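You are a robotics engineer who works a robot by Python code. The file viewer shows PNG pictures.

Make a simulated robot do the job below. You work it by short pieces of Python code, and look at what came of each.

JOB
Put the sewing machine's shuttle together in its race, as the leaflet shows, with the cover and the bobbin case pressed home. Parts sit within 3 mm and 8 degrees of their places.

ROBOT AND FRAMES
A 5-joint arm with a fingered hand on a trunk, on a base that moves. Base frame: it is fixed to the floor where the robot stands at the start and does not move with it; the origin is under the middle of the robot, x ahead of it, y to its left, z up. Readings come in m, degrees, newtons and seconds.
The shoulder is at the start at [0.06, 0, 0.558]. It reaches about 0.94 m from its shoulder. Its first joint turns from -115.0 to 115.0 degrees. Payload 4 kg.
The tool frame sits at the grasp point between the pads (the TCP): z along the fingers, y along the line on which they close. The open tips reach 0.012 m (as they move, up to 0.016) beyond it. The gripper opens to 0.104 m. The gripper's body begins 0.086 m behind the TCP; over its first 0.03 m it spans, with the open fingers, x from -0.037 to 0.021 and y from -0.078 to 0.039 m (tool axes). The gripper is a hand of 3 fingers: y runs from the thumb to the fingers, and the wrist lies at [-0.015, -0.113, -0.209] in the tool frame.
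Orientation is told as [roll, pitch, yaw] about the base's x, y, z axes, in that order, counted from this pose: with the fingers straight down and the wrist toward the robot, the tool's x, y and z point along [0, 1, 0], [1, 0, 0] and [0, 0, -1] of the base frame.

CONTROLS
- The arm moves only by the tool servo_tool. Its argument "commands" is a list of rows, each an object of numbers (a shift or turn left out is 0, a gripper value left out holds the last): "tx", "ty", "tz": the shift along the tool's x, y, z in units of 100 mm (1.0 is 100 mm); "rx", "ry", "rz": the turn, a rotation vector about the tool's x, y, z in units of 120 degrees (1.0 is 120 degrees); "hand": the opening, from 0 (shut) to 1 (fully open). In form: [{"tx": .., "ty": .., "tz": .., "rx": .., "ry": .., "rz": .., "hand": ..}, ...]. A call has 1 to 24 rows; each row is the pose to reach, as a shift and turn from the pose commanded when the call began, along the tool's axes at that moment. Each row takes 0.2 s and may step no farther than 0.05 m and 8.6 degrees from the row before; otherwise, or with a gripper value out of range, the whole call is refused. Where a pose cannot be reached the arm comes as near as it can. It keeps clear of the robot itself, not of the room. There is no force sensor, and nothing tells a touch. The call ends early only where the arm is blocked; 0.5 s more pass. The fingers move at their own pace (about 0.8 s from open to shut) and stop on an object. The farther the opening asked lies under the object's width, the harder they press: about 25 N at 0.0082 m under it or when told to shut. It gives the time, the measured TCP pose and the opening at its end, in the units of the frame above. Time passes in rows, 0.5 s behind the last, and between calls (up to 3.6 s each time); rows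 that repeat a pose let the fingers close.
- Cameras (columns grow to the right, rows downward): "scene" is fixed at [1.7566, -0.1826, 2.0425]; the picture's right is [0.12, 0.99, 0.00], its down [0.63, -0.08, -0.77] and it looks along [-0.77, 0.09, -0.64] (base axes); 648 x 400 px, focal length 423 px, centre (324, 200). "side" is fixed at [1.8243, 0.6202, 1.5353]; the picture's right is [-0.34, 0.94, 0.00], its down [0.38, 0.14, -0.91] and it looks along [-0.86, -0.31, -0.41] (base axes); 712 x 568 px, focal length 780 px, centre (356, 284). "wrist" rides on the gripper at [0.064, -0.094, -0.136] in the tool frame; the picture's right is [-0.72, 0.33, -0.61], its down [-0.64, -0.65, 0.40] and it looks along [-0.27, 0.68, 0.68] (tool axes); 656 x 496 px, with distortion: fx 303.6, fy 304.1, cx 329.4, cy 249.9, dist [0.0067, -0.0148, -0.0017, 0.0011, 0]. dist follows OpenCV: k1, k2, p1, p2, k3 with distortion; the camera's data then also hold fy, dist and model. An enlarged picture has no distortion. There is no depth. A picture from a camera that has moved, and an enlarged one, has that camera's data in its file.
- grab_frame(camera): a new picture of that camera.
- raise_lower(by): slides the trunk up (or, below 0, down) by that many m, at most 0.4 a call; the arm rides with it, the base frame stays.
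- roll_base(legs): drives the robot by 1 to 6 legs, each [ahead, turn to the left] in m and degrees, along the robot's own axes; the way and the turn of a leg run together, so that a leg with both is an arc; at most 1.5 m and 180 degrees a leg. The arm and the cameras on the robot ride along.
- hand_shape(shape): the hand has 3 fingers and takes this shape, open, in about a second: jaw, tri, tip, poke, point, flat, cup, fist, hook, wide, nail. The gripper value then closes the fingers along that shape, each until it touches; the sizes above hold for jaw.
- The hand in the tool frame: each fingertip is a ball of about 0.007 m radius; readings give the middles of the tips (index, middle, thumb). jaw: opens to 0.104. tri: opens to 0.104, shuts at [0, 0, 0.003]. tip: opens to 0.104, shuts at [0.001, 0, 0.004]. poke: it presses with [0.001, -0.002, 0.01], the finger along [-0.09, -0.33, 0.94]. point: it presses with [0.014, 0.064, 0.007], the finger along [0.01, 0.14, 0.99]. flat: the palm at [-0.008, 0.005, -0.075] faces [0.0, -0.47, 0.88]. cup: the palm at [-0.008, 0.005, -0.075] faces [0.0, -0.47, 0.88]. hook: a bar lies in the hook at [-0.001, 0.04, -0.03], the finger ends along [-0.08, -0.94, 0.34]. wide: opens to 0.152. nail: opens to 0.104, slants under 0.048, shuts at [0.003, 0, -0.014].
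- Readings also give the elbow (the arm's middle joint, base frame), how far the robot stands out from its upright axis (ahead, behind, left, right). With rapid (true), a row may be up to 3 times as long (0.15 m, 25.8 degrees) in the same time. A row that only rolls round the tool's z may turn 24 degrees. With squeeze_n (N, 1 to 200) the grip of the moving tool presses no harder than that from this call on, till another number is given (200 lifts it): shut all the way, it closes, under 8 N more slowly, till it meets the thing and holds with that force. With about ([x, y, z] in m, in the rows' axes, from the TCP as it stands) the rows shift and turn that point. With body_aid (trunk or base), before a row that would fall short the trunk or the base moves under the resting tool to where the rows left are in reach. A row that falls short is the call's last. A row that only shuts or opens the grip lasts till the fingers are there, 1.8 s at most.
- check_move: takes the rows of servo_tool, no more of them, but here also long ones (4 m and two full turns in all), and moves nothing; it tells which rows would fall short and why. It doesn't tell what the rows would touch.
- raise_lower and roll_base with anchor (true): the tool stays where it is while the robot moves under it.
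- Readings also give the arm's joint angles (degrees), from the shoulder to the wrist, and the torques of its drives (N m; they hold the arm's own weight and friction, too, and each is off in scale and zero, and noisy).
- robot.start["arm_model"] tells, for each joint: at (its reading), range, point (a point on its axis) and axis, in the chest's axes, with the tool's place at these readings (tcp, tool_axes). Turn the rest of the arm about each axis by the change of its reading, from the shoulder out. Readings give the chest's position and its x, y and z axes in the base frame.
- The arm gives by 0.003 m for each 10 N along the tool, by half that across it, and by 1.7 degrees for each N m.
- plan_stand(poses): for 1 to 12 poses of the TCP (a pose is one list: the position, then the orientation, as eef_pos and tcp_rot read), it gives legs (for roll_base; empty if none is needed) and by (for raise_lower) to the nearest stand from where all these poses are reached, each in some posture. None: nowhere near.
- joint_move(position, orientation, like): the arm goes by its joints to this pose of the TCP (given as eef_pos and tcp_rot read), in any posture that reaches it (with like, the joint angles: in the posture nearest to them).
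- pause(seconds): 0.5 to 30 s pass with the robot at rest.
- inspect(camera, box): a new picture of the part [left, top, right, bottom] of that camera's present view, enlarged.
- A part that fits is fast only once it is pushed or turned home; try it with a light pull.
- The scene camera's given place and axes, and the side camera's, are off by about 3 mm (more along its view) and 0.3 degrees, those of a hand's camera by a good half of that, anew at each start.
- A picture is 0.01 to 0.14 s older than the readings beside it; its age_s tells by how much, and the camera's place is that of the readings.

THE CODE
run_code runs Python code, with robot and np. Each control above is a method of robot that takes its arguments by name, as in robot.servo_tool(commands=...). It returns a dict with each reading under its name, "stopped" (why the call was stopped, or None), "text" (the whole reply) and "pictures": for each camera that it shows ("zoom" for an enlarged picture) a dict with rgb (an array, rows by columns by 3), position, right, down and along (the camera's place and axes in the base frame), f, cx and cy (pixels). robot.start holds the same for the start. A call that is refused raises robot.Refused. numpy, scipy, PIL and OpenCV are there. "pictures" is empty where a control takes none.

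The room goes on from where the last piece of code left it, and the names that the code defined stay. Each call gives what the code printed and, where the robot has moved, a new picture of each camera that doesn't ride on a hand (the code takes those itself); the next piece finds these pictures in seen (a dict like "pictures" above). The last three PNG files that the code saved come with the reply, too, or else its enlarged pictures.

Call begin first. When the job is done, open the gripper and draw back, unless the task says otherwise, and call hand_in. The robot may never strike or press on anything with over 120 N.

Request:
begin()

```text
The code runs in /workdir/runs/start0.
time: 0.0
eef_pos: [0.1421, 0.2767, 1.2123]
tcp_rot: [10.1, -56.8, 63.6]
opening: 0.1039
shape: jaw
fingertips: [[0.0054, 0.0585, 0.0025], [-0.0113, 0.0596, 0.0036], [-0.0006, -0.0596, 0.0023]]
joint angles: [-71.7, -15.8, 0.0, 44.4, 0.0, 58.6, 5.1]
joint torques: [-0.01, -0.28, -0.12, -3.43, 0.03, -1.06, 0.1]
elbow: [0.0423, -0.055, 0.8967]
trunk travel left (down, up): [-0.071, 0.919]
robot x, y, heading: [-0.0017, 0.0006, 0.2]
stands out: [0.286, 0.286, 0.326, 0.33]
chest position: [-0.0007, -0.0131, 0.5607]
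chest axes: [[1.0, 0.0, 0.0], [0.0, 0.9997, 0.0246], [0.0, -0.0246, 0.9997]]
at 0 s; pictures: scene, side
```

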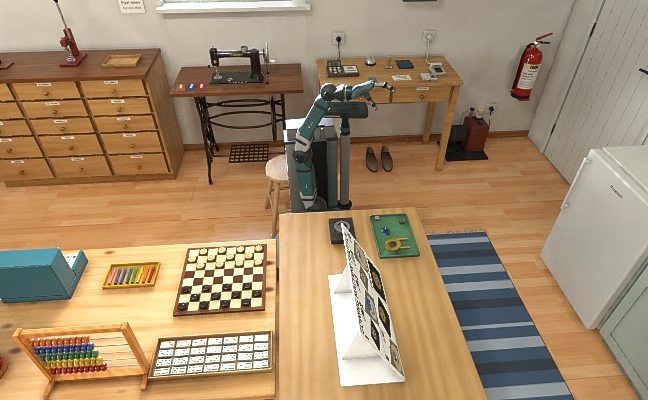

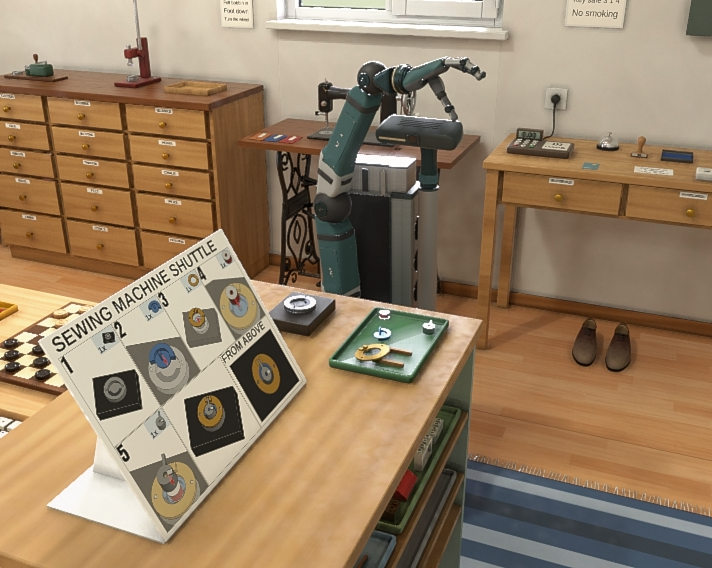

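```python
from PIL import Image
import json
def sv(p,name):
    Image.fromarray(np.asarray(p['rgb']).astype('uint8')).save(name)
r=robot.inspect(camera='side',box=[30,220,320,550]); print(r['text']); sv(r['pictures']['zoom'],'a.png')
r=robot.inspect(camera='side',box=[260,270,460,400]); sv(r['pictures']['zoom'],'b.png')
r=robot.inspect(camera='scene',box=[320,200,430,270]); sv(r['pictures']['zoom'],'c.png')
print({k:v for k,v in robot.start.items() if k!='pictures'})
```

```text
1.72 times; it has an f, cx and cy of its own
{'stopped': None, 'text': 'time: 0.0\neef_pos: [0.1421, 0.2767, 1.2123]\ntcp_rot: [10.1, -56.8, 63.6]\nopening: 0.1039\nshape: jaw\nfingertips: [[0.0054, 0.0585, 0.0025], [-0.0113, 0.0596, 0.0036], [-0.0006, -0.0596, 0.0023]]\njoint angles: [-71.7, -15.8, 0.0, 44.4, 0.0, 58.6, 5.1]\njoint torques: [-0.01, -0.28, -0.12, -3.43, 0.03, -1.06, 0.1]\nelbow: [0.0423, -0.055, 0.8967]\ntrunk travel left (down, up): [-0.071, 0.919]\nrobot x, y, heading: [-0.0017, 0.0006, 0.2]\nstands out: [0.286, 0.286, 0.326, 0.33]\nchest position: [-0.0007, -0.0131, 0.5607]\nchest axes: [[1.0, 0.0, 0.0], [0.0, 0.9997, 0.0246], [0.0, -0.0246, 0.9997]]', 'time': 0.0, 'eef_pos': [0.1421, 0.2767, 1.2123], 'tcp_rot': [10.1, -56.8, 63.6], 'opening': 0.1039, 'shape': 'jaw', 'fingertips': [[0.0054, 0.0585, 0.0025], [-0.0113, 0.0596, 0.0036], [-0.0006, -0.0596, 0.0023]], 'joint angles': [-71.7, -15.8, 0.0, 44.4, 0.0, 58.6, 5.1], 'joint torques': [-0.01, -0.28, -0.12, -3.43, 0.03, -1.06, 0.1], 'elbow': [0.0423, -0.055, 0.8967], 'trunk travel left (down, up)': [-0.071, 0.919], 'robot x, y, heading': [-0.0017, 0.0006, 0.2], 'stands out': [0.286, 0.286, 0.326, 0.33], 'chest position': [-0.0007, -0.0131, 0.5607], 'chest axes': [[1.0, 0.0, 0.0], [0.0, 0.9997, 0.0246], [0.0, -0.0246, 0.9997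]], 'arm_model': {'at': [-71.67, -15.82, 0.0, 44.42, 0.0, 58.58, 5.08], 'range': [[-112.0, 112.0], [-18.0, 155.0], [0.0, 0.0], [2.0, 147.0], [0.0, 0.0], [-115.0, 115.0], [-172.0, 172.0]], 'point': [[0.06, 0.0112, -0.1031], [0.06, 0.0137, -0.0031], [0.0513, -0.0103, 0.0955], [0.0422, -0.0317, 0.3348], [0.049, -0.0084, 0.4518], [0.0853, 0.1064, 0.6607], [0.1073, 0.1728, 0.6625]], 'axis': [[0.0, -0.0246, -0.9997], [-0.9493, 0.3144, -0.0077], [0.0, 0.0, 0.0], [-0.9493, 0.3144, -0.0077], [0.0, 0.0, 0.0], [-0.9493, 0.3144, -0.0077], [0.3141, 0.949, 0.0258]], 'slides': [False, False, False, False, False, False, False], 'tcp': [0.1425, 0.3362, 0.6329], 'tool_axes': [[-0.9469, 0.3112, 0.0809], [0.2439, 0.5313, 0.8113], [0.2095, 0.7879, -0.579]]}}
at 0 s; pictures: a.png, b.png, c.png
```

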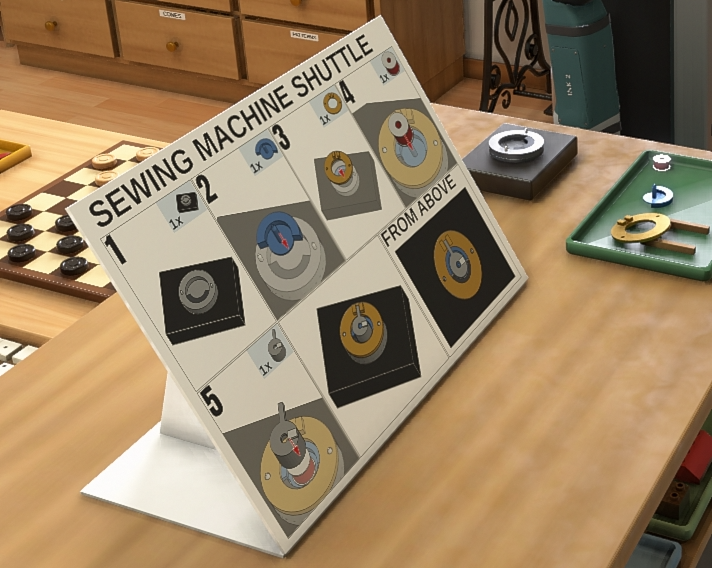

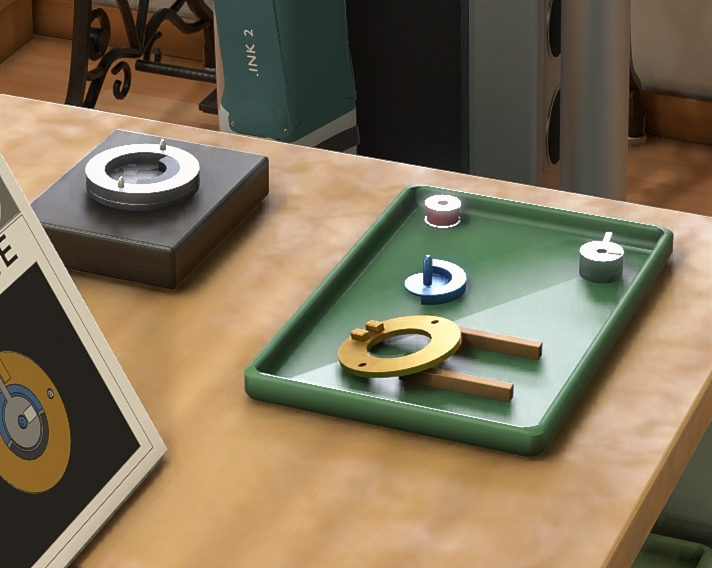

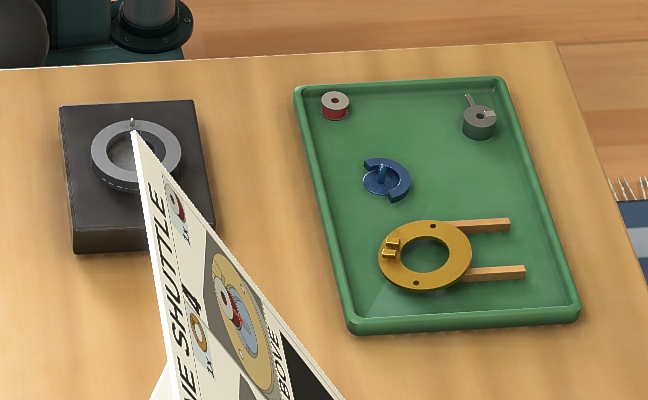

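```python
import cv2
def zoom(cam,box,name=None):
    r=robot.inspect(camera=cam,box=box); p=r['pictures']['zoom']
    if name: sv(p,name)
    return p
zoom('side',[110,290,230,410],'a.png')
zoom('side',[170,240,290,360],'b.png')
zoom('side',[110,410,230,530],'c.png')
```

```text
at 0 s; pictures: a.png, b.png, c.png
```

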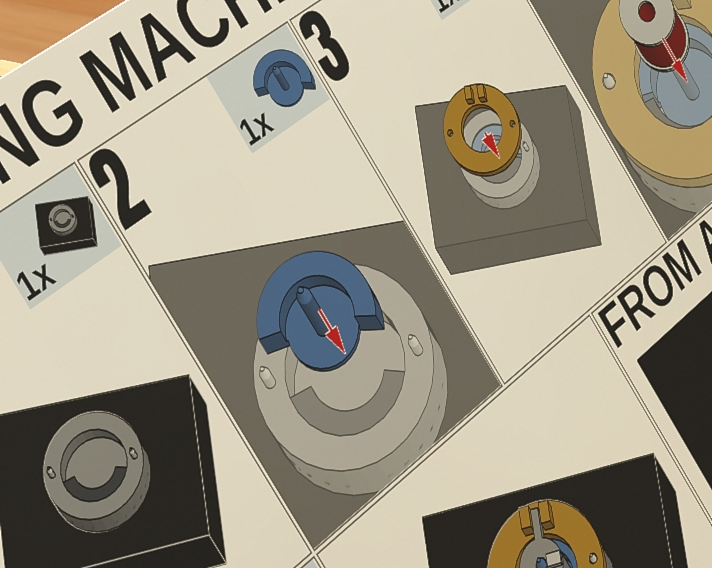

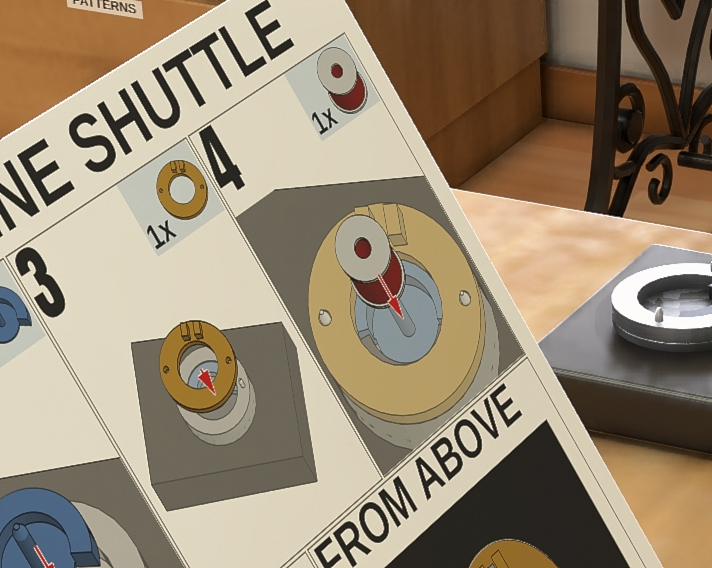

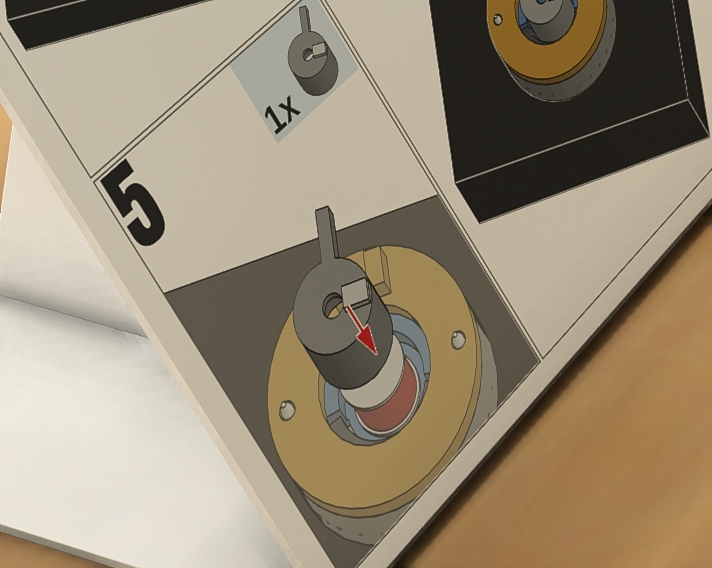

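```python
zoom('side',[215,320,315,420],'a.png')
zoom('side',[170,365,270,465],'b.png')
zoom('side',[65,320,165,430],'c.png')
```

```text
at 0 s; pictures: a.png, b.png, c.png
```

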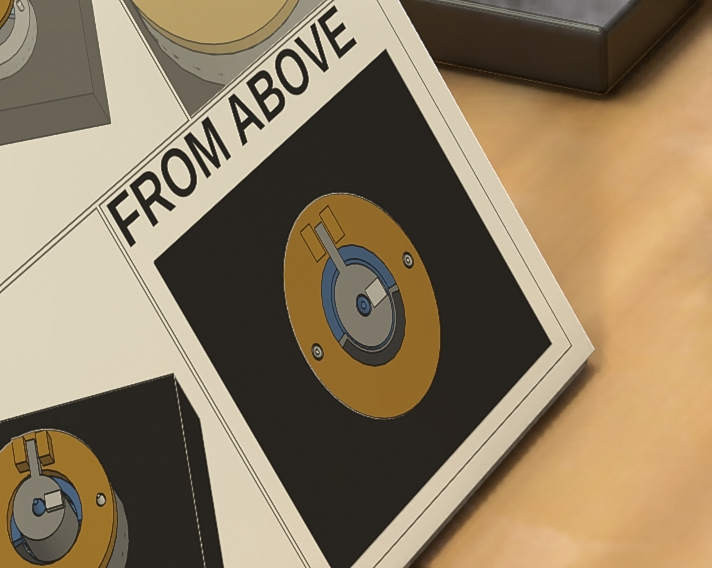

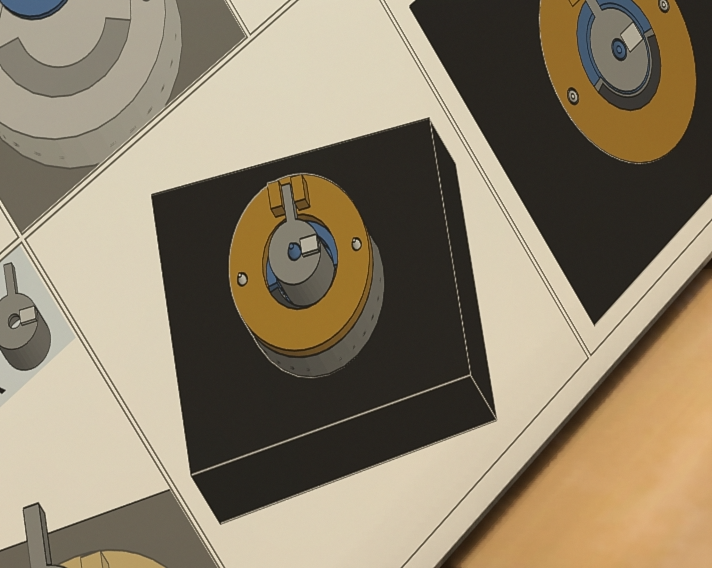

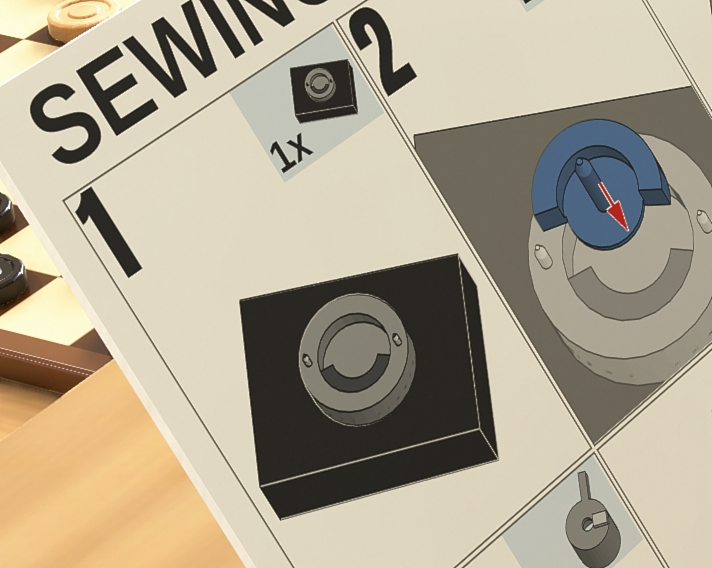

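```python
Z={}
Z['s_race']=zoom('side',[265,280,340,340],'a.png')
Z['s_parts']=zoom('side',[345,300,445,380],'b.png')
Z['c_race']=zoom('scene',[320,210,370,245],'c.png')
for k,p in Z.items(): print(k,{a:b for a,b in p.items() if a!='rgb'},p['rgb'].shape)
```

```text
s_race {'position': array([1.8243, 0.6202, 1.5353]), 'right': array([-0.337 ,  0.9415,  0.    ]), 'down': array([ 0.3819,  0.1367, -0.9141]), 'along': array([-0.8606, -0.308 , -0.4056]), 'f': 7386.7, 'cx': 862.5, 'cy': 37.9, 'age_s': 0.051} (568, 712, 3)
s_parts {'position': array([1.8243, 0.6202, 1.5353]), 'right': array([-0.337 ,  0.9415,  0.    ]), 'down': array([ 0.3819,  0.1367, -0.9141]), 'along': array([-0.8606, -0.308 , -0.4056]), 'f': 5540.0, 'cx': 79.1, 'cy': -113.6, 'age_s': 0.051} (568, 712, 3)
c_race {'position': array([ 1.7566, -0.1826,  2.0425]), 'right': array([0.1214, 0.9926, 0.    ]), 'down': array([ 0.6325, -0.0774, -0.7707]), 'along': array([-0.765 ,  0.0936, -0.6372]), 'f': 4831.3, 'cx': 84.0, 'cy': -114.3, 'age_s': 0.074} (400, 648, 3)
at 0 s; pictures: a.png, b.png, c.png
```

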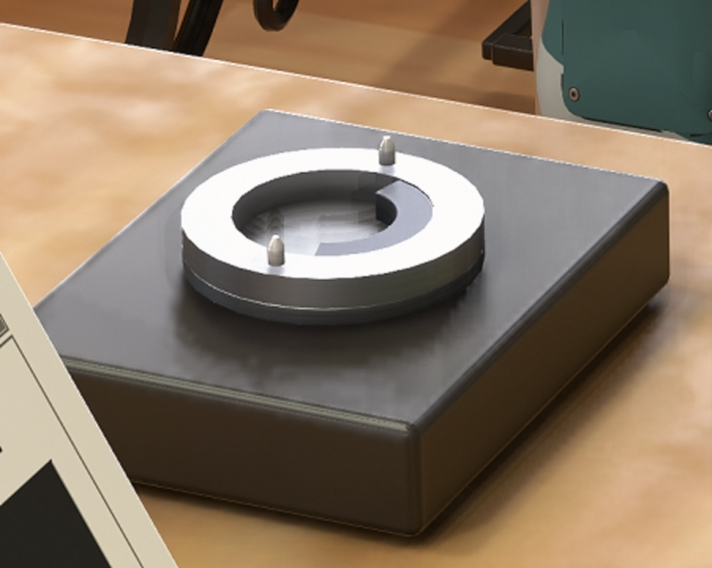

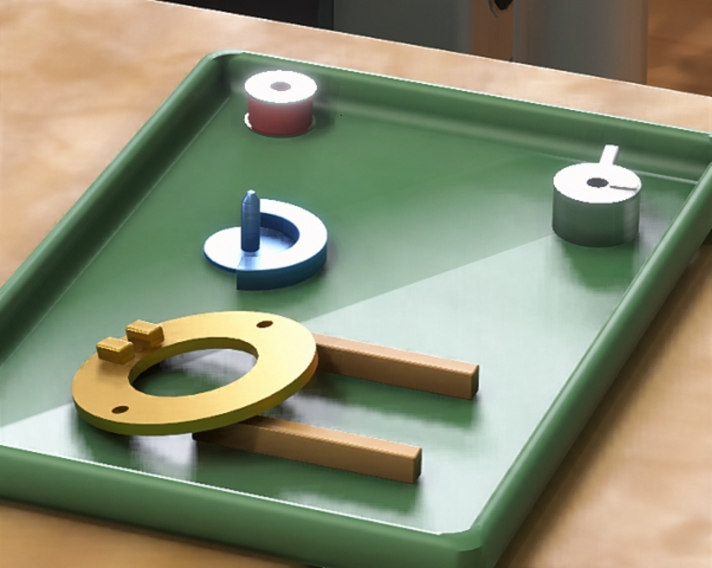

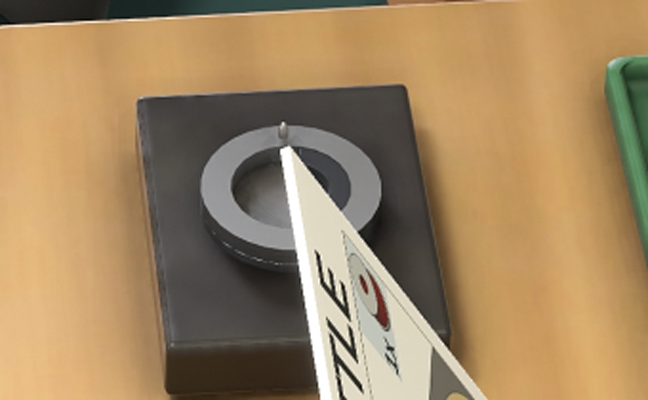

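```python
Z['c_cover']=zoom('scene',[378,232,418,257],'a.png')
Z['s_cover']=zoom('side',[350,335,420,375],'b.png')
Z['c_parts']=zoom('scene',[368,210,412,238],'c.png')
for k,p in Z.items(): print(k,p['f'],p['cx'],p['cy'],p['rgb'].shape)
```

```text
s_race 7386.7 862.5 37.9 (568, 712, 3)
s_parts 5540.0 79.1 -113.6 (568, 712, 3)
c_race 4831.3 84.0 -114.3 (400, 648, 3)
c_cover 6763.9 -860.0 -512.0 (400, 648, 3)
s_cover 7936.6 61.0 -438.2 (568, 712, 3)
c_parts 6039.2 -618.9 -142.9 (400, 648, 3)
at 0 s; pictures: a.png, b.png, c.png
```

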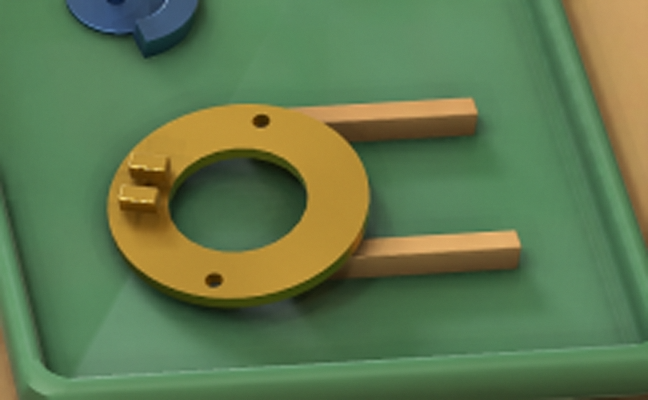

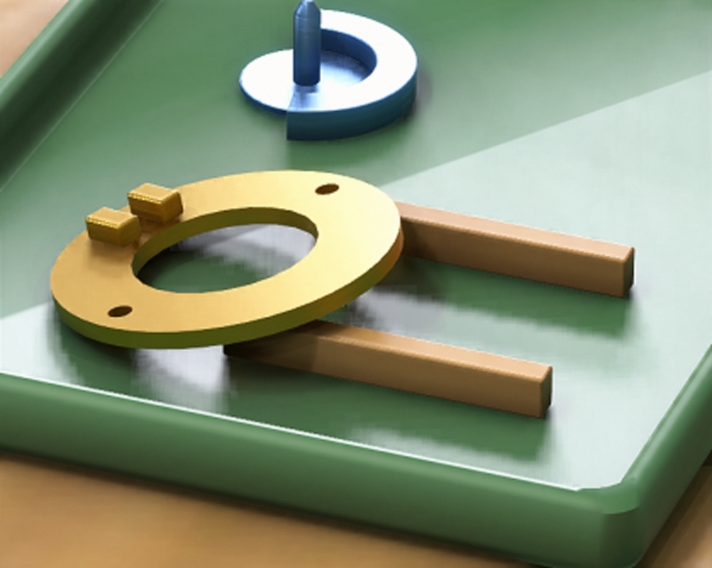

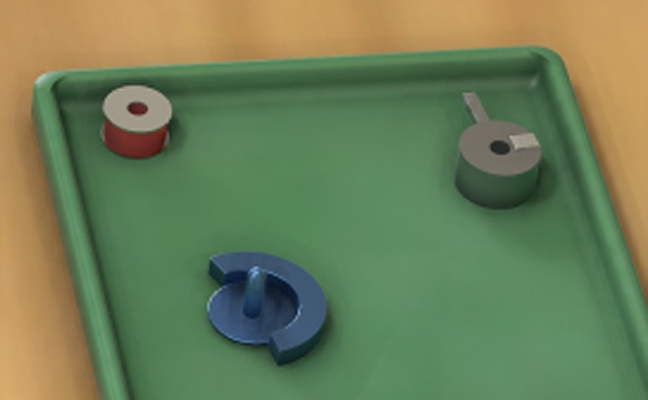

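```python
def ray(p,u,v):
    if 'dist' in p and p.get('dist') is not None and np.any(p['dist']):
        K=np.array([[p['f'],0,p['cx']],[0,p.get('fy',p['f']),p['cy']],[0,0,1]])
        x,y=cv2.undistortPoints(np.array([[[u,v]]],float),K,np.array(p['dist'],float))[0,0]
    else:
        x=(u-p['cx'])/p['f'];y=(v-p['cy'])/p.get('fy',p['f'])
    d=np.array(p['along'])+x*np.array(p['right'])+y*np.array(p['down'])
    return np.array(p['position']),d/np.linalg.norm(d)
def tri(*obs):
    A=np.zeros((3,3));b=np.zeros(3);R=[]
    for p,u,v in obs:
        o,d=ray(p,u,v);M=np.eye(3)-np.outer(d,d);A+=M;b+=M@o;R.append((o,M))
    x=np.linalg.solve(A,b)
    return x,[round(float(np.linalg.norm(M@(x-o)))*1000,1) for o,M in R]
def onz(p,u,v,z):
    o,d=ray(p,u,v);return o+d*(z-o[2])/d[2]
def proj(p,X):
    X=np.asarray(X,float)-p['position']
    x=X@p['right']/(X@p['along']);y=X@p['down']/(X@p['along'])
    if p.get('dist') is not None:
        k1,k2,p1,p2,k3=p['dist'];r2=x*x+y*y;c=1+k1*r2+k2*r2*r2+k3*r2**3
        x,y=x*c+2*p1*x*y+p2*(r2+2*x*x),y*c+p1*(r2+2*y*y)+2*p2*x*y
    return np.stack([p['cx']+p['f']*x,p['cy']+p.get('fy',p['f'])*y],-1)
np.set_printoptions(precision=4,suppress=True)
print('pin near robot',tri((Z['s_race'],387,137),(Z['c_race'],283,123)))
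print('race centre',tri((Z['s_race'],333,212),(Z['c_race'],291,187)))
print('block corner',tri((Z['s_race'],666,180),(Z['c_race'],405,85)),tri((Z['s_race'],266,110),(Z['c_race'],137,98)))
print('bobbin',tri((Z['s_parts'],281,86),(Z['c_parts'],137,108)))
print('case',tri((Z['s_parts'],597,182),(Z['c_parts'],499,147)))
print('horn',tri((Z['s_parts'],611,146),(Z['c_parts'],468,94)))
print('hook stud',tri((Z['s_parts'],250,191),(Z['c_parts'],257,268)))
print('hook corner',tri((Z['s_parts'],237,289),(Z['c_parts'],280,365)))
print('cover h1',tri((Z['s_cover'],327,189),(Z['c_cover'],261,121)))
print('cover h2',tri((Z['s_cover'],120,311),(Z['c_cover'],213,280)))
print('lug1',tri((Z['s_cover'],155,192),(Z['c_cover'],149,161)))
print('lug2',tri((Z['s_cover'],112,215),(Z['c_cover'],138,192)))
print('stick',tri((Z['s_cover'],624,262),(Z['c_cover'],476,114)),tri((Z['s_cover'],543,381),(Z['c_cover'],519,247)))
print('stickb',tri((Z['s_cover'],624,297),(Z['c_cover'],476,134)),tri((Z['s_cover'],543,416),(Z['c_cover'],519,268)))
p=robot.grab_frame(camera='wrist')['pictures']['wrist'];sv(p,'a.png');print({a:b for a,b in p.items() if a!='rgb'})
```

```text
pin near robot (array([0.5017, 0.041 , 0.876 ]), [3.7, 3.7])
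race centre (array([0.5287, 0.0399, 0.87  ]), [3.6, 3.6])
block corner (array([0.468 , 0.0918, 0.8589]), [3.5, 3.5]) (array([ 0.4616, -0.006 ,  0.8576]), [3.3, 3.3])
bobbin (array([0.4684, 0.1983, 0.8467]), [3.6, 3.6])
case (array([0.4998, 0.2992, 0.8484]), [3.6, 3.6])
horn (array([0.4748, 0.2967, 0.8472]), [3.6, 3.6])
hook stud (array([0.5477, 0.215 , 0.8543]), [3.7, 3.7])
hook corner (array([0.5686, 0.2184, 0.8356]), [3.8, 3.8])
cover h1 (array([0.605 , 0.2377, 0.8467]), [3.6, 3.6])
cover h2 (array([0.6523, 0.2143, 0.8419]), [3.6, 3.6])
lug1 (array([0.6134, 0.2075, 0.8448]), [3.6, 3.6])
lug2 (array([0.6229, 0.2025, 0.844 ]), [3.6, 3.6])
stick (array([0.6038, 0.2937, 0.8413]), [3.5, 3.5]) (array([0.6493, 0.2919, 0.8408]), [3.4, 3.4])
stickb (array([0.6046, 0.2942, 0.8348]), [3.7, 3.7]) (array([0.6504, 0.2924, 0.8345]), [3.4, 3.4])
{'position': array([0.031 , 0.1396, 1.2128]), 'right': array([ 0.6315, -0.5603,  0.536 ]), 'down': array([ 0.5331, -0.1882, -0.8248]), 'along': array([0.563 , 0.8066, 0.1798]), 'f': 303.6, 'cx': 329.4, 'cy': 249.9, 'fy': 304.1, 'dist': array([ 0.0067, -0.0148, -0.0017,  0.0011,  0.    ]), 'model': 'radial', 'age_s': 0.039}
at 0 s; pictures: a.png
```

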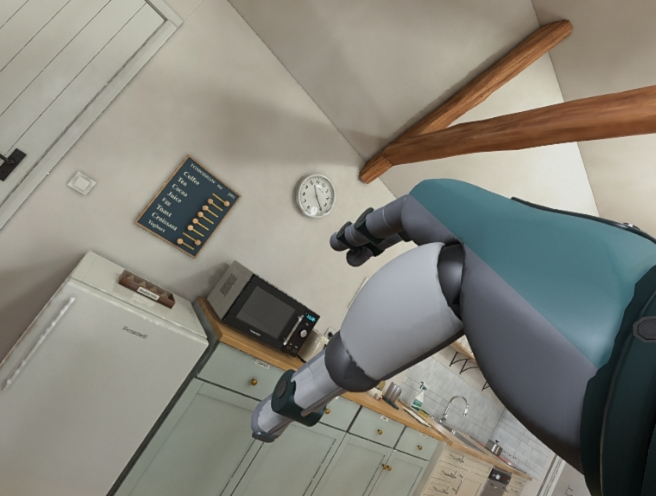

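```python
import time
S0=robot.start['pictures']
sc,sd=S0['scene'],S0['side']
print('leaflet top near',tri((sc,342,222),(sd,221,229)))
print('leaflet bottom near',tri((sc,381,273),(sd,307,382)))
print('table corner',tri((sc,415,207),(sd,482,320)))
for nm,(u,v) in dict(tl=(279,213),tr=(415,207),rr=(487,399),l2=(0,251),l3=(275,239)).items(): print(nm,onz(sc,u,v,0.83))
for nm,(u,v) in dict(stoolleg=(272,236),shoe1=(372,171),shoe2=(388,171),rug1=(428,235),rug2=(485,232),fridge=(541,258),fridge2=(590,328),desk=(439,170),mach=(211,183)).items(): print(nm,onz(sc,u,v,0))
print('stool',onz(sc,280,167,0.45))
zoom('scene',[240,70,440,240],'a.png')
zoom('side',[280,40,520,320],'b.png')
```

```text
leaflet top near (array([ 0.7463, -0.001 ,  1.0958]), [4.4, 4.4])
leaflet bottom near (array([0.7589, 0.1509, 0.8373]), [2.4, 2.4])
table corner (array([0.4021, 0.3852, 0.8294]), [3.9, 3.9])
tl [ 0.3651 -0.2091  0.83  ]
tr [0.3978 0.3883 0.83  ]
rr [1.2469 0.3508 0.83  ]
l2 [ 0.4585 -1.3061  0.83  ]
l3 [ 0.5229 -0.2316  0.83  ]
stoolleg [-0.3534 -0.2846  0.    ]
shoe1 [-1.0209  0.5571  0.    ]
shoe2 [-1.0049  0.6885  0.    ]
rug1 [-0.2327  0.783   0.    ]
rug2 [-0.2135  1.1853  0.    ]
fridge [0.0634 1.4464 0.    ]
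fridge2 [0.5904 1.4475 0.    ]
desk [-0.9674  1.1118  0.    ]
mach [-1.016  -0.7508  0.    ]
stool [-0.5258 -0.1928  0.45  ]
at 0 s; pictures: a.png, b.png
```

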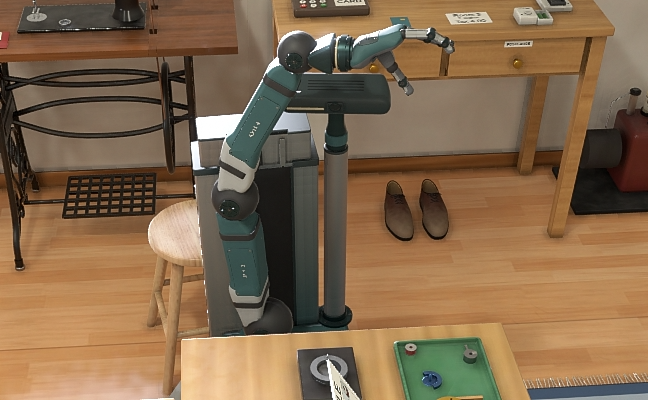

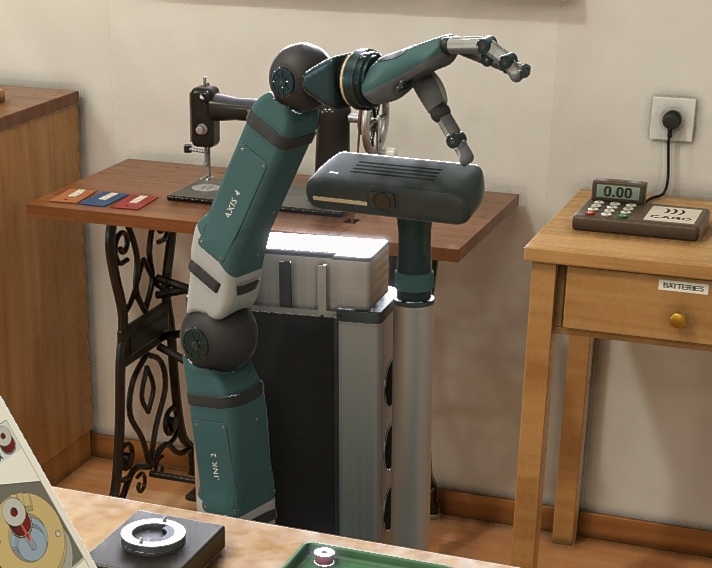

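```python
from scipy.spatial.transform import Rotation as Ro
from scipy.optimize import least_squares
R0=np.array([[0,1,0],[1,0,0],[0,0,-1.]]).T
def rpy2R(rpy): return Ro.from_euler('xyz',rpy,degrees=True).as_matrix()@R0
def R2rpy(R): return Ro.from_matrix(R@R0.T).as_euler('xyz',degrees=True)
AM=robot.start['arm_model']
def orth(M):
    U,_,V=np.linalg.svd(M);return U@V
def fk_chest(q):
    p=np.array(AM['tcp']);R=orth(np.array(AM['tool_axes']).T)
    for i in [6,5,3,1,0]:
        ax=np.array(AM['axis'][i]);ax=ax/np.linalg.norm(ax);pt=np.array(AM['point'][i])
        Q=Ro.from_rotvec(ax*np.radians(q[i]-AM['at'][i])).as_matrix()
        p=pt+Q@(p-pt);R=Q@R
    return p,R
def fk(q,st):
    C=orth(np.array(st['chest axes']).T);p,R=fk_chest(q)
    return np.array(st['chest position'])+C@p,C@R
st=robot.start
p,R=fk(st['joint angles'],st);print(p,R2rpy(R),st['eef_pos'],st['tcp_rot'])
def show(r):
    print({k:r[k] for k in ['stopped','time','eef_pos','tcp_rot','opening','joint angles','robot x, y, heading','chest position'] if k in r})
st=robot.raise_lower(by=0.4);show(st);print(st['text'])
```

```text
[0.1417 0.3076 1.2016] [  9.0211 -55.4774  64.4976] [0.1421, 0.2767, 1.2123] [10.1, -56.8, 63.6]
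{'stopped': None, 'time': 5.3, 'eef_pos': [0.1444, 0.276, 1.6107], 'tcp_rot': [10.1, -56.8, 63.6], 'opening': 0.1039, 'joint angles': [-71.8, -14.9, 0.0, 44.1, 0.0, 58.0, 5.1], 'robot x, y, heading': [-0.0017, 0.0006, 0.2], 'chest position': [-0.0004, -0.0239, 0.9597]}
time: 5.3
eef_pos: [0.1444, 0.276, 1.6107]
tcp_rot: [10.1, -56.8, 63.6]
opening: 0.1039
shape: jaw
fingertips: [[0.0054, 0.0585, 0.0025], [-0.0113, 0.0596, 0.0036], [-0.0006, -0.0596, 0.0023]]
joint angles: [-71.8, -14.9, 0.0, 44.1, 0.0, 58.0, 5.1]
joint torques: [-0.04, -0.44, -0.07, -3.56, 0.04, -0.99, 0.1]
elbow: [0.0467, -0.0501, 1.2941]
trunk travel left (down, up): [-0.471, 0.519]
robot x, y, heading: [-0.0017, 0.0006, 0.2]
stands out: [0.286, 0.286, 0.326, 0.33]
chest position: [-0.0004, -0.0239, 0.9597]
chest axes: [[1.0, 0.0, 0.0], [0.0, 0.9997, 0.0246], [0.0, -0.0246, 0.9997]]
at 5 s; pictures: scene, side
```

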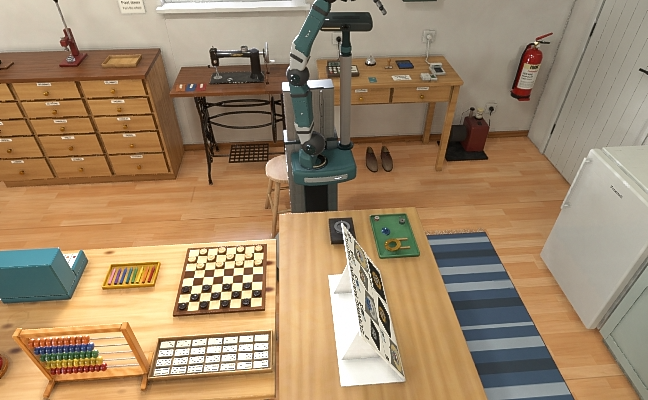

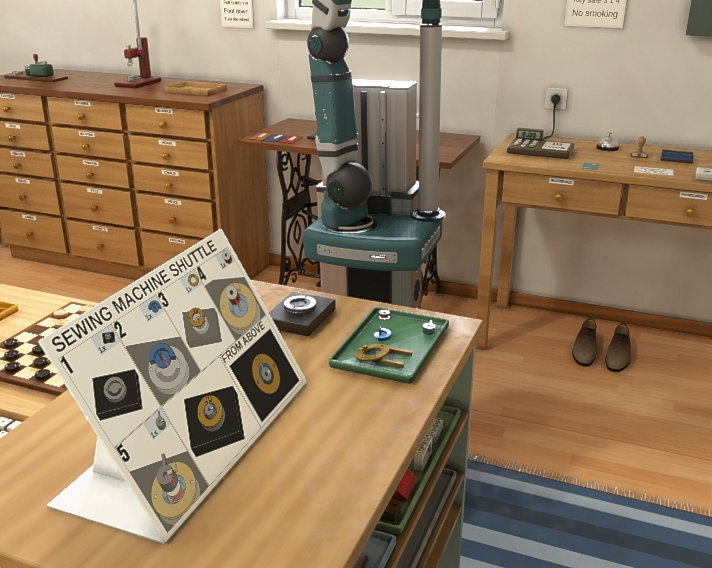

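```python
C0=orth(np.array(robot.start['chest axes']).T)
def fk(q,st):
    C=orth(np.array(st['chest axes']).T);p,R=fk_chest(q)
    pc=C0@p+np.array([0,-0.0137,0.003])
    return np.array(st['chest position'])+C@pc,C@C0@R
for s in (robot.start,st):
    p,R=fk(s['joint angles'],s);print(p,R2rpy(R),s['eef_pos'],s['tcp_rot'])
LO=np.array([-112,-18,2,-115,-172.]);HI=np.array([112,155,147,115,172.])
def q7(x): return [x[0],x[1],0,x[2],0,x[3],x[4]]
def ik(pos,st,down_tool=(0,0,1),x0=None,down=(0,0,-1),flip=False):
    dt=np.array(down_tool,float);dt/=np.linalg.norm(dt);down=np.array(down,float)
    if x0 is None:
        ch=np.array(st['chest position']);az=np.degrees(np.arctan2(pos[1]-ch[1],pos[0]-ch[0]))-st['robot x, y, heading'][2]
        az=(az+180)%360-180
        x0=[np.clip(-az,-110,110),30,80,40,0] if not flip else [np.clip(-az,-110,110),50,70,100,flip*165]
    def f(x):
        p,R=fk(q7(x),st);return np.r_[(p-pos)*1000,(R@dt-down)*200]
    s=least_squares(f,np.clip(x0,LO+.01,HI-.01),bounds=(LO,HI))
    p,R=fk(q7(s.x),st);return s.x,R,np.linalg.norm(s.fun)
x,R,e=ik(np.array([0.53,0.23,1.0]),st);print(x,R2rpy(R),e)
LOG=[]
def log(r):
    global st
    st=r;LOG.append(r);show(r);return r
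log(robot.joint_move(position=[0.53,0.23,1.0],orientation=list(R2rpy(R)),like=q7(x)))
print(st['text'])
p,R=fk(st['joint angles'],st);print(p,R2rpy(R))
W=robot.grab_frame(camera='wrist')['pictures']['wrist'];sv(W,'a.png')
```

```text
[0.1417 0.2779 1.212 ] [ 10.1278 -56.7449  63.5788] [0.1421, 0.2767, 1.2123] [10.1, -56.8, 63.6]
[0.1442 0.2756 1.6106] [ 10.1238 -56.746   63.6821] [0.1444, 0.276, 1.6107] [10.1, -56.8, 63.6]
[-26.9589   7.0077 103.2362  33.4122  -2.0934] [ 0.      0.     28.6367] 5.555136573477165e-12
Traceback (most recent call last):
  File "code9", line 25, in <module>
    log(robot.joint_move(position=[0.53,0.23,1.0],orientation=list(R2rpy(R)),like=q7(x)))
        ~~~~~~~~~~~~~~~~^^^^^^^^^^^^^^^^^^^^^^^^^^^^^^^^^^^^^^^^^^^^^^^^^^^^^^^^^^^^^^^^
Refused: it found no way there; nothing moved
at 5 s; pictures: scene, side
```

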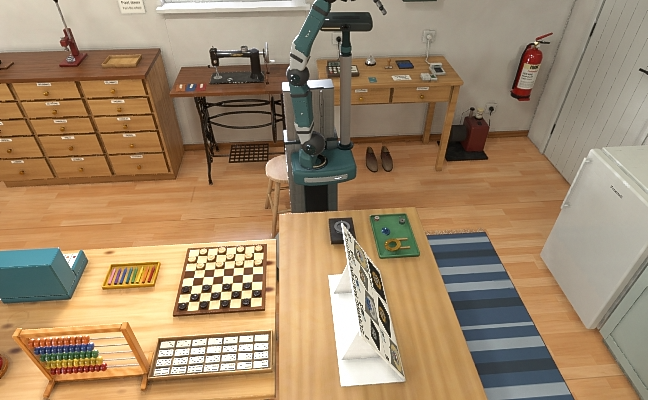

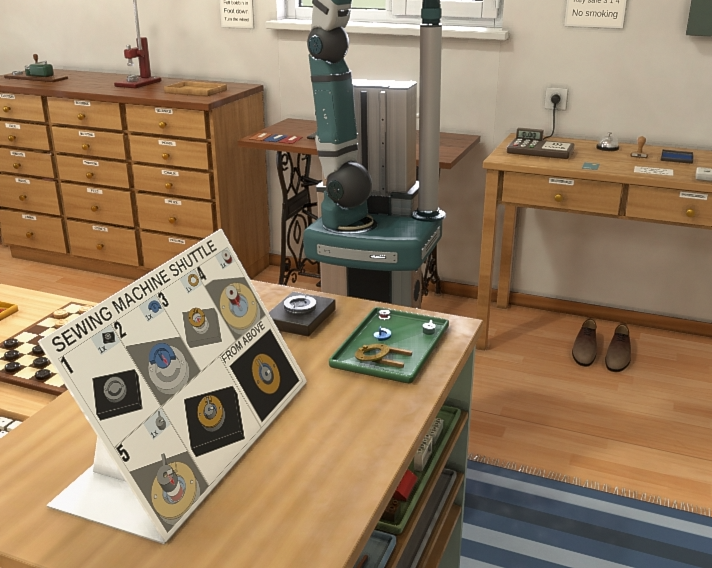

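```python
def cur():
    return np.array(st['eef_pos']),rpy2R(st['tcp_rot'])
def q5(s=None):
    q=(s or st)['joint angles'];return np.array([q[0],q[1],q[3],q[5],q[6]])
def row(p0,Rc,p,R,hand=None):
    t=Rc.T@(p-p0)/0.1;rv=np.degrees(Ro.from_matrix(Rc.T@R).as_rotvec())/120
    d=dict(tx=t[0],ty=t[1],tz=t[2],rx=rv[0],ry=rv[1],rz=rv[2])
    if hand is not None:d['hand']=hand
    return {k:float(v) for k,v in d.items()}
def jpath(xa,xb,ds=0.035,da=6):
    n=1
    while True:
        P=[fk(q7(xa+(xb-xa)*i/n),st) for i in range(n+1)]
        ok=all(np.linalg.norm(P[i+1][0]-P[i][0])<=ds and np.degrees(Ro.from_matrix(P[i][1].T@P[i+1][1]).magnitude())<=da for i in range(n))
        if ok:return P
        n+=1
xa=q5();xm=np.array([-10,-10,60,58,0.])
P=jpath(xa,xm);print(len(P),P[-1][0])
rows=[row(*P[0],p,R) for p,R in P[1:]]
print(robot.check_move(commands=rows)['text'])
```

```text
16 [0.4888 0.0551 1.453 ]
would fall short: row 3, 4, 5, 6, 7, 8, 9, 10, 11, 12, 13, 14, 15 (row 3: joint 2 at its end (1 is at the shoulder); short by 0.03 m and 4.0 degrees; no clear posture reaches the last pose from here; with body_aid the robot looks for a place from which the rows are in reach)
fingertips at the last pose, as now bent (base frame): [[0.526, 0.072, 1.485], [0.53, 0.056, 1.484], [0.432, 0.052, 1.418]]
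at 5 s; pictures: scene, side
```

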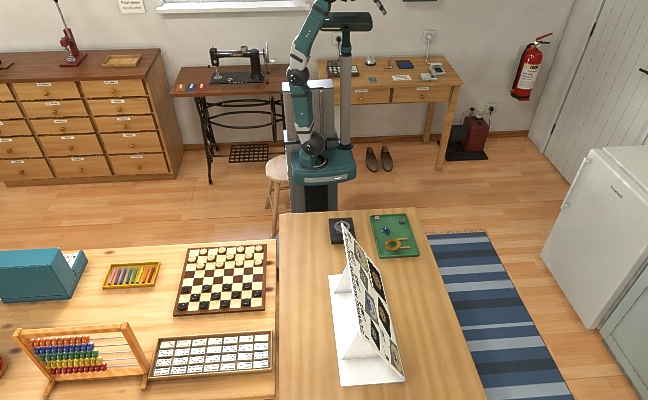

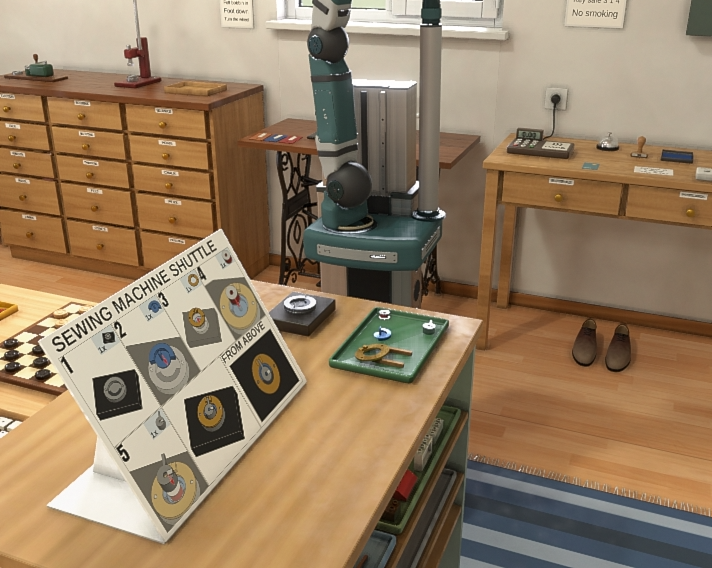

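```python
print(robot.check_move(commands=[dict(tx=0)])['text'])
for i,d in [(0,10),(0,30),(1,10),(2,10),(3,-20),(4,20)]:
    xb=xa.copy();xb[i]+=d
    P=jpath(xa,xb);rows=[row(*P[0],p,R) for p,R in P[1:]]
    r=robot.check_move(commands=rows);print(i,d,len(rows),r['text'],P[-1][0])
print(r.keys())
```

```text
every row is in reach
fingertips at the last pose, as now bent (base frame): [[0.144, 0.314, 1.658], [0.16, 0.31, 1.657], [0.121, 0.254, 1.56]]
0 10 2 would fall short: row 2 (row 2: joint 2 at its end (1 is at the shoulder); short by 0.021 m and 3.0 degrees; no clear posture reaches the last pose from here; with body_aid the robot looks for a place from which the rows are in reach)
fingertips at the last pose, as now bent (base frame): [[0.203, 0.292, 1.658], [0.219, 0.285, 1.656], [0.169, 0.237, 1.56]] [0.1976 0.2561 1.6101]
0 30 6 would fall short: row 2, 3, 4, 5, 6 (row 2: joint 2 at its end (1 is at the shoulder); short by 0.021 m and 3.0 degrees; no clear posture reaches the last pose from here; with body_aid the robot looks for a place from which the rows are in reach)
fingertips at the last pose, as now bent (base frame): [[0.305, 0.22, 1.656], [0.318, 0.208, 1.655], [0.254, 0.179, 1.559]] [0.2905 0.1911 1.6085]
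1 10 4 every row is in reach
fingertips at the last pose, as now bent (base frame): [[0.18, 0.424, 1.588], [0.197, 0.42, 1.586], [0.152, 0.349, 1.502]] [0.1775 0.3786 1.5467]
2 10 3 every row is in reach
fingertips at the last pose, as now bent (base frame): [[0.161, 0.368, 1.583], [0.178, 0.364, 1.581], [0.133, 0.292, 1.497]] [0.1589 0.3223 1.5416]
3 -20 4 every row is in reach
fingertips at the last pose, as now bent (base frame): [[0.136, 0.288, 1.749], [0.153, 0.285, 1.748], [0.124, 0.264, 1.635]] [0.1421 0.2672 1.6927]
4 20 4 every row is in reach
fingertips at the last pose, as now bent (base frame): [[0.148, 0.312, 1.664], [0.164, 0.309, 1.657], [0.095, 0.261, 1.573]] [0.1341 0.2783 1.6189]
dict_keys(['stopped', 'text', 'every row is in reach', 'fingertips at the last pose, as now bent (base frame)', 'pictures'])
at 5 s; pictures: scene, side
```

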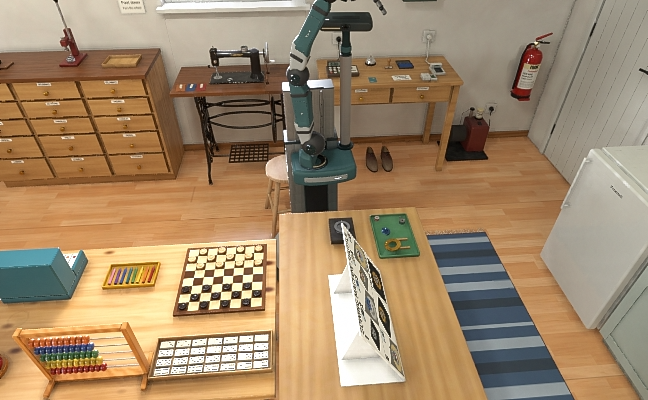

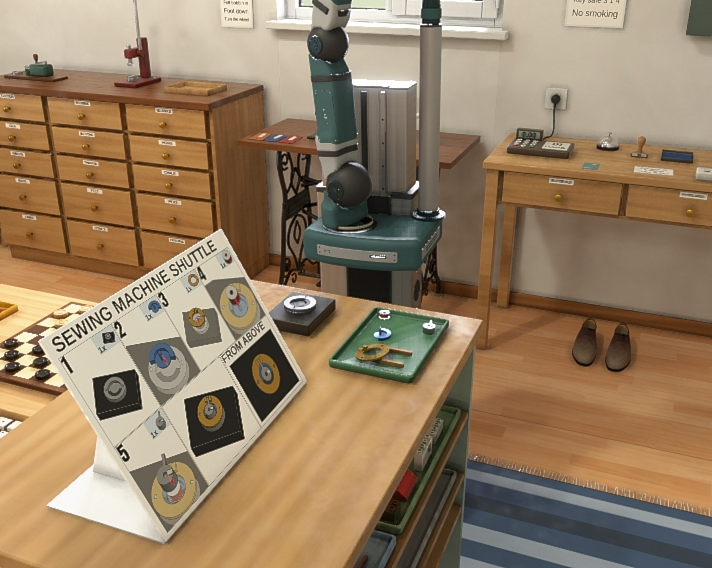

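```python
def multi(xs):
    P=[]
    for a,b in zip(xs[:-1],xs[1:]):
        Q=jpath(np.array(a,float),np.array(b,float),0.045,8)
        P+=Q if not P else Q[1:]
    return P
for mid in ([-71.8,0,35,50,0],[-71.8,5,30,50,0]):
    P=multi([xa,mid,[-15]+mid[1:]])
    rows=[row(*P[0],p,R) for p,R in P[1:]]
    print(mid,len(rows),robot.check_move(commands=rows[:24])['text'],P[-1][0])
```

```text
[-71.8, 0, 35, 50, 0] 13 would fall short: row 5, 6, 7, 8, 9, 10, 11, 12, 13 (row 5: the arm is stretched; short by 0.025 m and 2.0 degrees; no clear posture reaches the last pose from here; with body_aid the robot looks for a place from which the rows are in reach)
fingertips at the last pose, as now bent (base frame): [[0.508, 0.108, 1.648], [0.514, 0.092, 1.648], [0.449, 0.088, 1.549]] [0.4882 0.0909 1.5996]
[-71.8, 5, 30, 50, 0] 15 would fall short: row 7, 8, 9, 10, 11, 12, 13, 14, 15 (row 7: the arm is stretched; short by 0.045 m and 4.0 degrees; no clear posture reaches the last pose from here; with body_aid the robot looks for a place from which the rows are in reach)
fingertips at the last pose, as now bent (base frame): [[0.537, 0.116, 1.644], [0.542, 0.099, 1.644], [0.478, 0.096, 1.544]] [0.5166 0.0986 1.5952]
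at 5 s; pictures: scene, side
```

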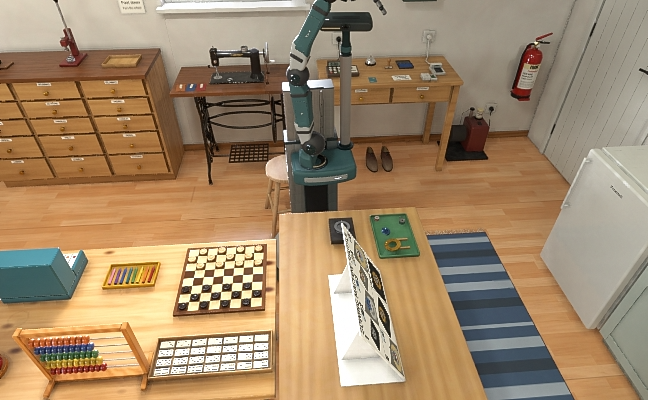

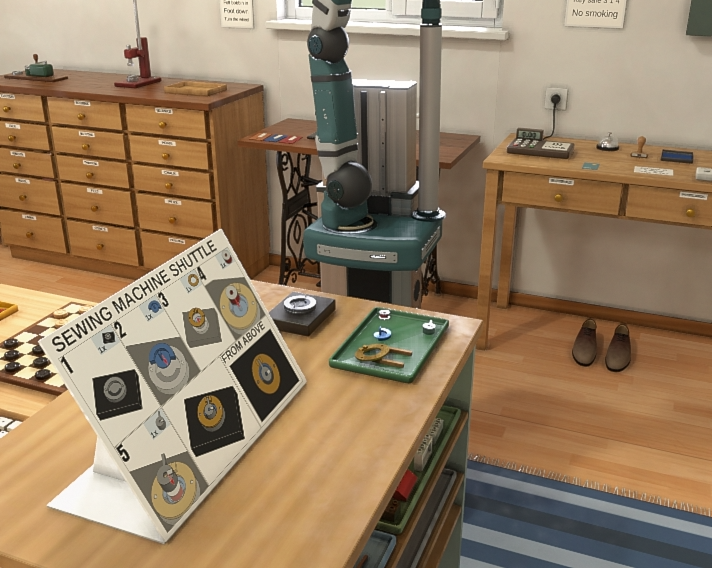

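```python
print('head',tri((sc,345,110),(sd,422,131)),'pole',tri((sc,345,135),(sd,429,186)), 'headend',tri((sc,323,110),(sd,380,131)))
def chk(xs):
    P=multi(xs);rows=[row(*P[0],p,R) for p,R in P[1:]]
    print(xs[1:],len(rows),robot.check_move(commands=rows[:24])['text'].split('\n')[0],P[-1][0])
for d in (-10,-3,3,5):
    xb=xa.copy();xb[0]+=d;chk([xa,xb])
chk([xa,[-71.8,-12,20,60,0],[-30,-12,20,60,0]])
chk([xa,[-71.8,-12,30,30,0],[-30,-12,30,30,0]])
print(robot.plan_stand(poses=[[0.53,0.23,1.0,0,0,28.6]])['text'])
```

```text
head (array([-0.0161,  0.1334,  1.1036]), [0.5, 0.5]) pole (array([-0.0486,  0.1455,  0.9526]), [3.8, 3.8]) headend (array([-0.0239,  0.0271,  1.0994]), [7.3, 7.3])
[array([-81.8, -14.9,  44.1,  58. ,   5.1])] 2 would fall short: row 2 (row 2: joint 2 at its end (1 is at the shoulder); short by 0.021 m and 3.0 degrees; no clear posture reaches the last pose from here; with body_aid the robot looks for a place from which the rows are in reach) [0.0881 0.2855 1.6108]
[array([-74.8, -14.9,  44.1,  58. ,   5.1])] 1 every row is in reach [0.1275 0.2796 1.6107]
[array([-68.8, -14.9,  44.1,  58. ,   5.1])] 1 every row is in reach [0.1605 0.2707 1.6105]
[array([-66.8, -14.9,  44.1,  58. ,   5.1])] 1 every row is in reach [0.1713 0.267  1.6104]
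[[-71.8, -12, 20, 60, 0], [-30, -12, 20, 60, 0]] 10 would fall short: row 5, 6, 7, 8, 9, 10 (row 5: the arm is stretched; short by 0.02 m and 4.0 degrees; no clear posture reaches the last pose from here; with body_aid the robot looks for a place from which the rows are in reach) [0.2338 0.0756 1.7142]
[[-71.8, -12, 30, 30, 0], [-30, -12, 30, 30, 0]] 11 would fall short: row 6, 7, 8, 9, 10, 11 (row 6: the arm is stretched; short by 0.021 m and 4.0 degrees; no clear posture reaches the last pose from here; with body_aid the robot looks for a place from which the rows are in reach) [0.2587 0.0883 1.7827]
legs: [[0.075, 0.0]]
by: 0.0
at 5 s; pictures: scene, side
```

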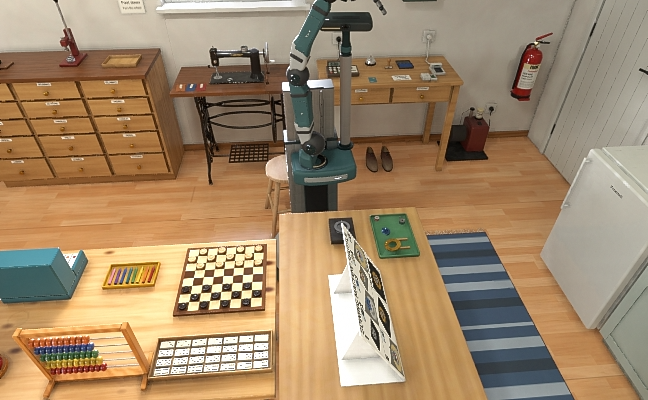

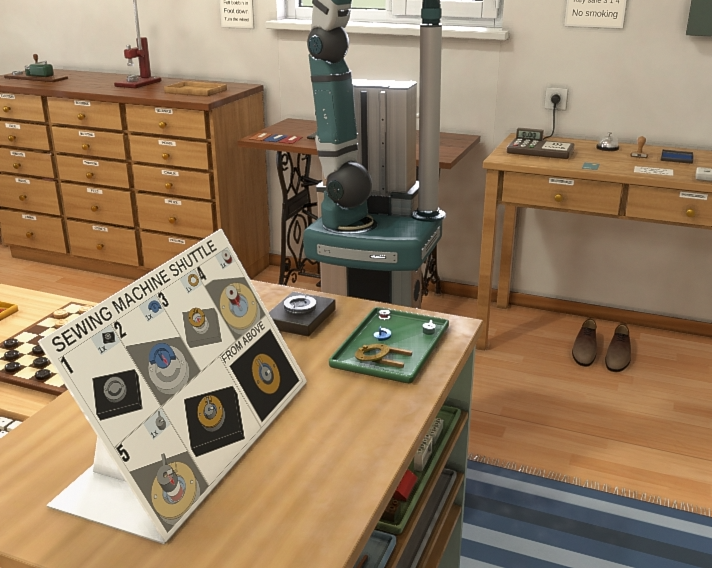

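```python
xb=xa.copy();xb[0]+=5
P=multi([xa,xb]);rows=[row(*P[0],p,R) for p,R in P[1:]];print(rows)
log(robot.servo_tool(commands=rows));print(st['text']);print(P[-1][0],R2rpy(P[-1][1]))
```

```text
[{'tx': -0.28372228184048276, 'ty': 0.022173344889842225, 'tz': -0.01240545877438634, 'rx': -0.003702605246304944, 'ry': -0.03432929995324276, 'rz': 0.02332168497817922}]
{'stopped': None, 'time': 6.0, 'eef_pos': [0.1727, 0.266, 1.6118], 'tcp_rot': [10.4, -56.8, 58.4], 'opening': 0.1039, 'joint angles': [-66.6, -14.7, 0.0, 43.5, 0.0, 58.2, 5.1], 'robot x, y, heading': [-0.0017, 0.0006, 0.2], 'chest position': [-0.0005, -0.0241, 0.9597]}
time: 6.0
eef_pos: [0.1727, 0.266, 1.6118]
tcp_rot: [10.4, -56.8, 58.4]
opening: 0.1039
shape: jaw
fingertips: [[0.0054, 0.0585, 0.0025], [-0.0113, 0.0596, 0.0036], [-0.0006, -0.0596, 0.0023]]
joint angles: [-66.6, -14.7, 0.0, 43.5, 0.0, 58.2, 5.1]
joint torques: [0.5, -0.97, -0.05, -3.31, 0.04, -1.08, 0.07]
elbow: [0.0392, -0.0441, 1.2948]
joints allow a turn about the tool's z of: [0.0, 0.0]
trunk travel left (down, up): [-0.471, 0.519]
robot x, y, heading: [-0.0017, 0.0006, 0.2]
stands out: [0.286, 0.286, 0.326, 0.33]
chest position: [-0.0005, -0.0241, 0.9597]
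chest axes: [[1.0, 0.0, 0.0001], [0.0, 0.9997, 0.0247], [-0.0001, -0.0247, 0.9997]]
[0.1713 0.267  1.6104] [ 10.32   -56.6865  58.5197]
at 6 s; pictures: scene, side
```

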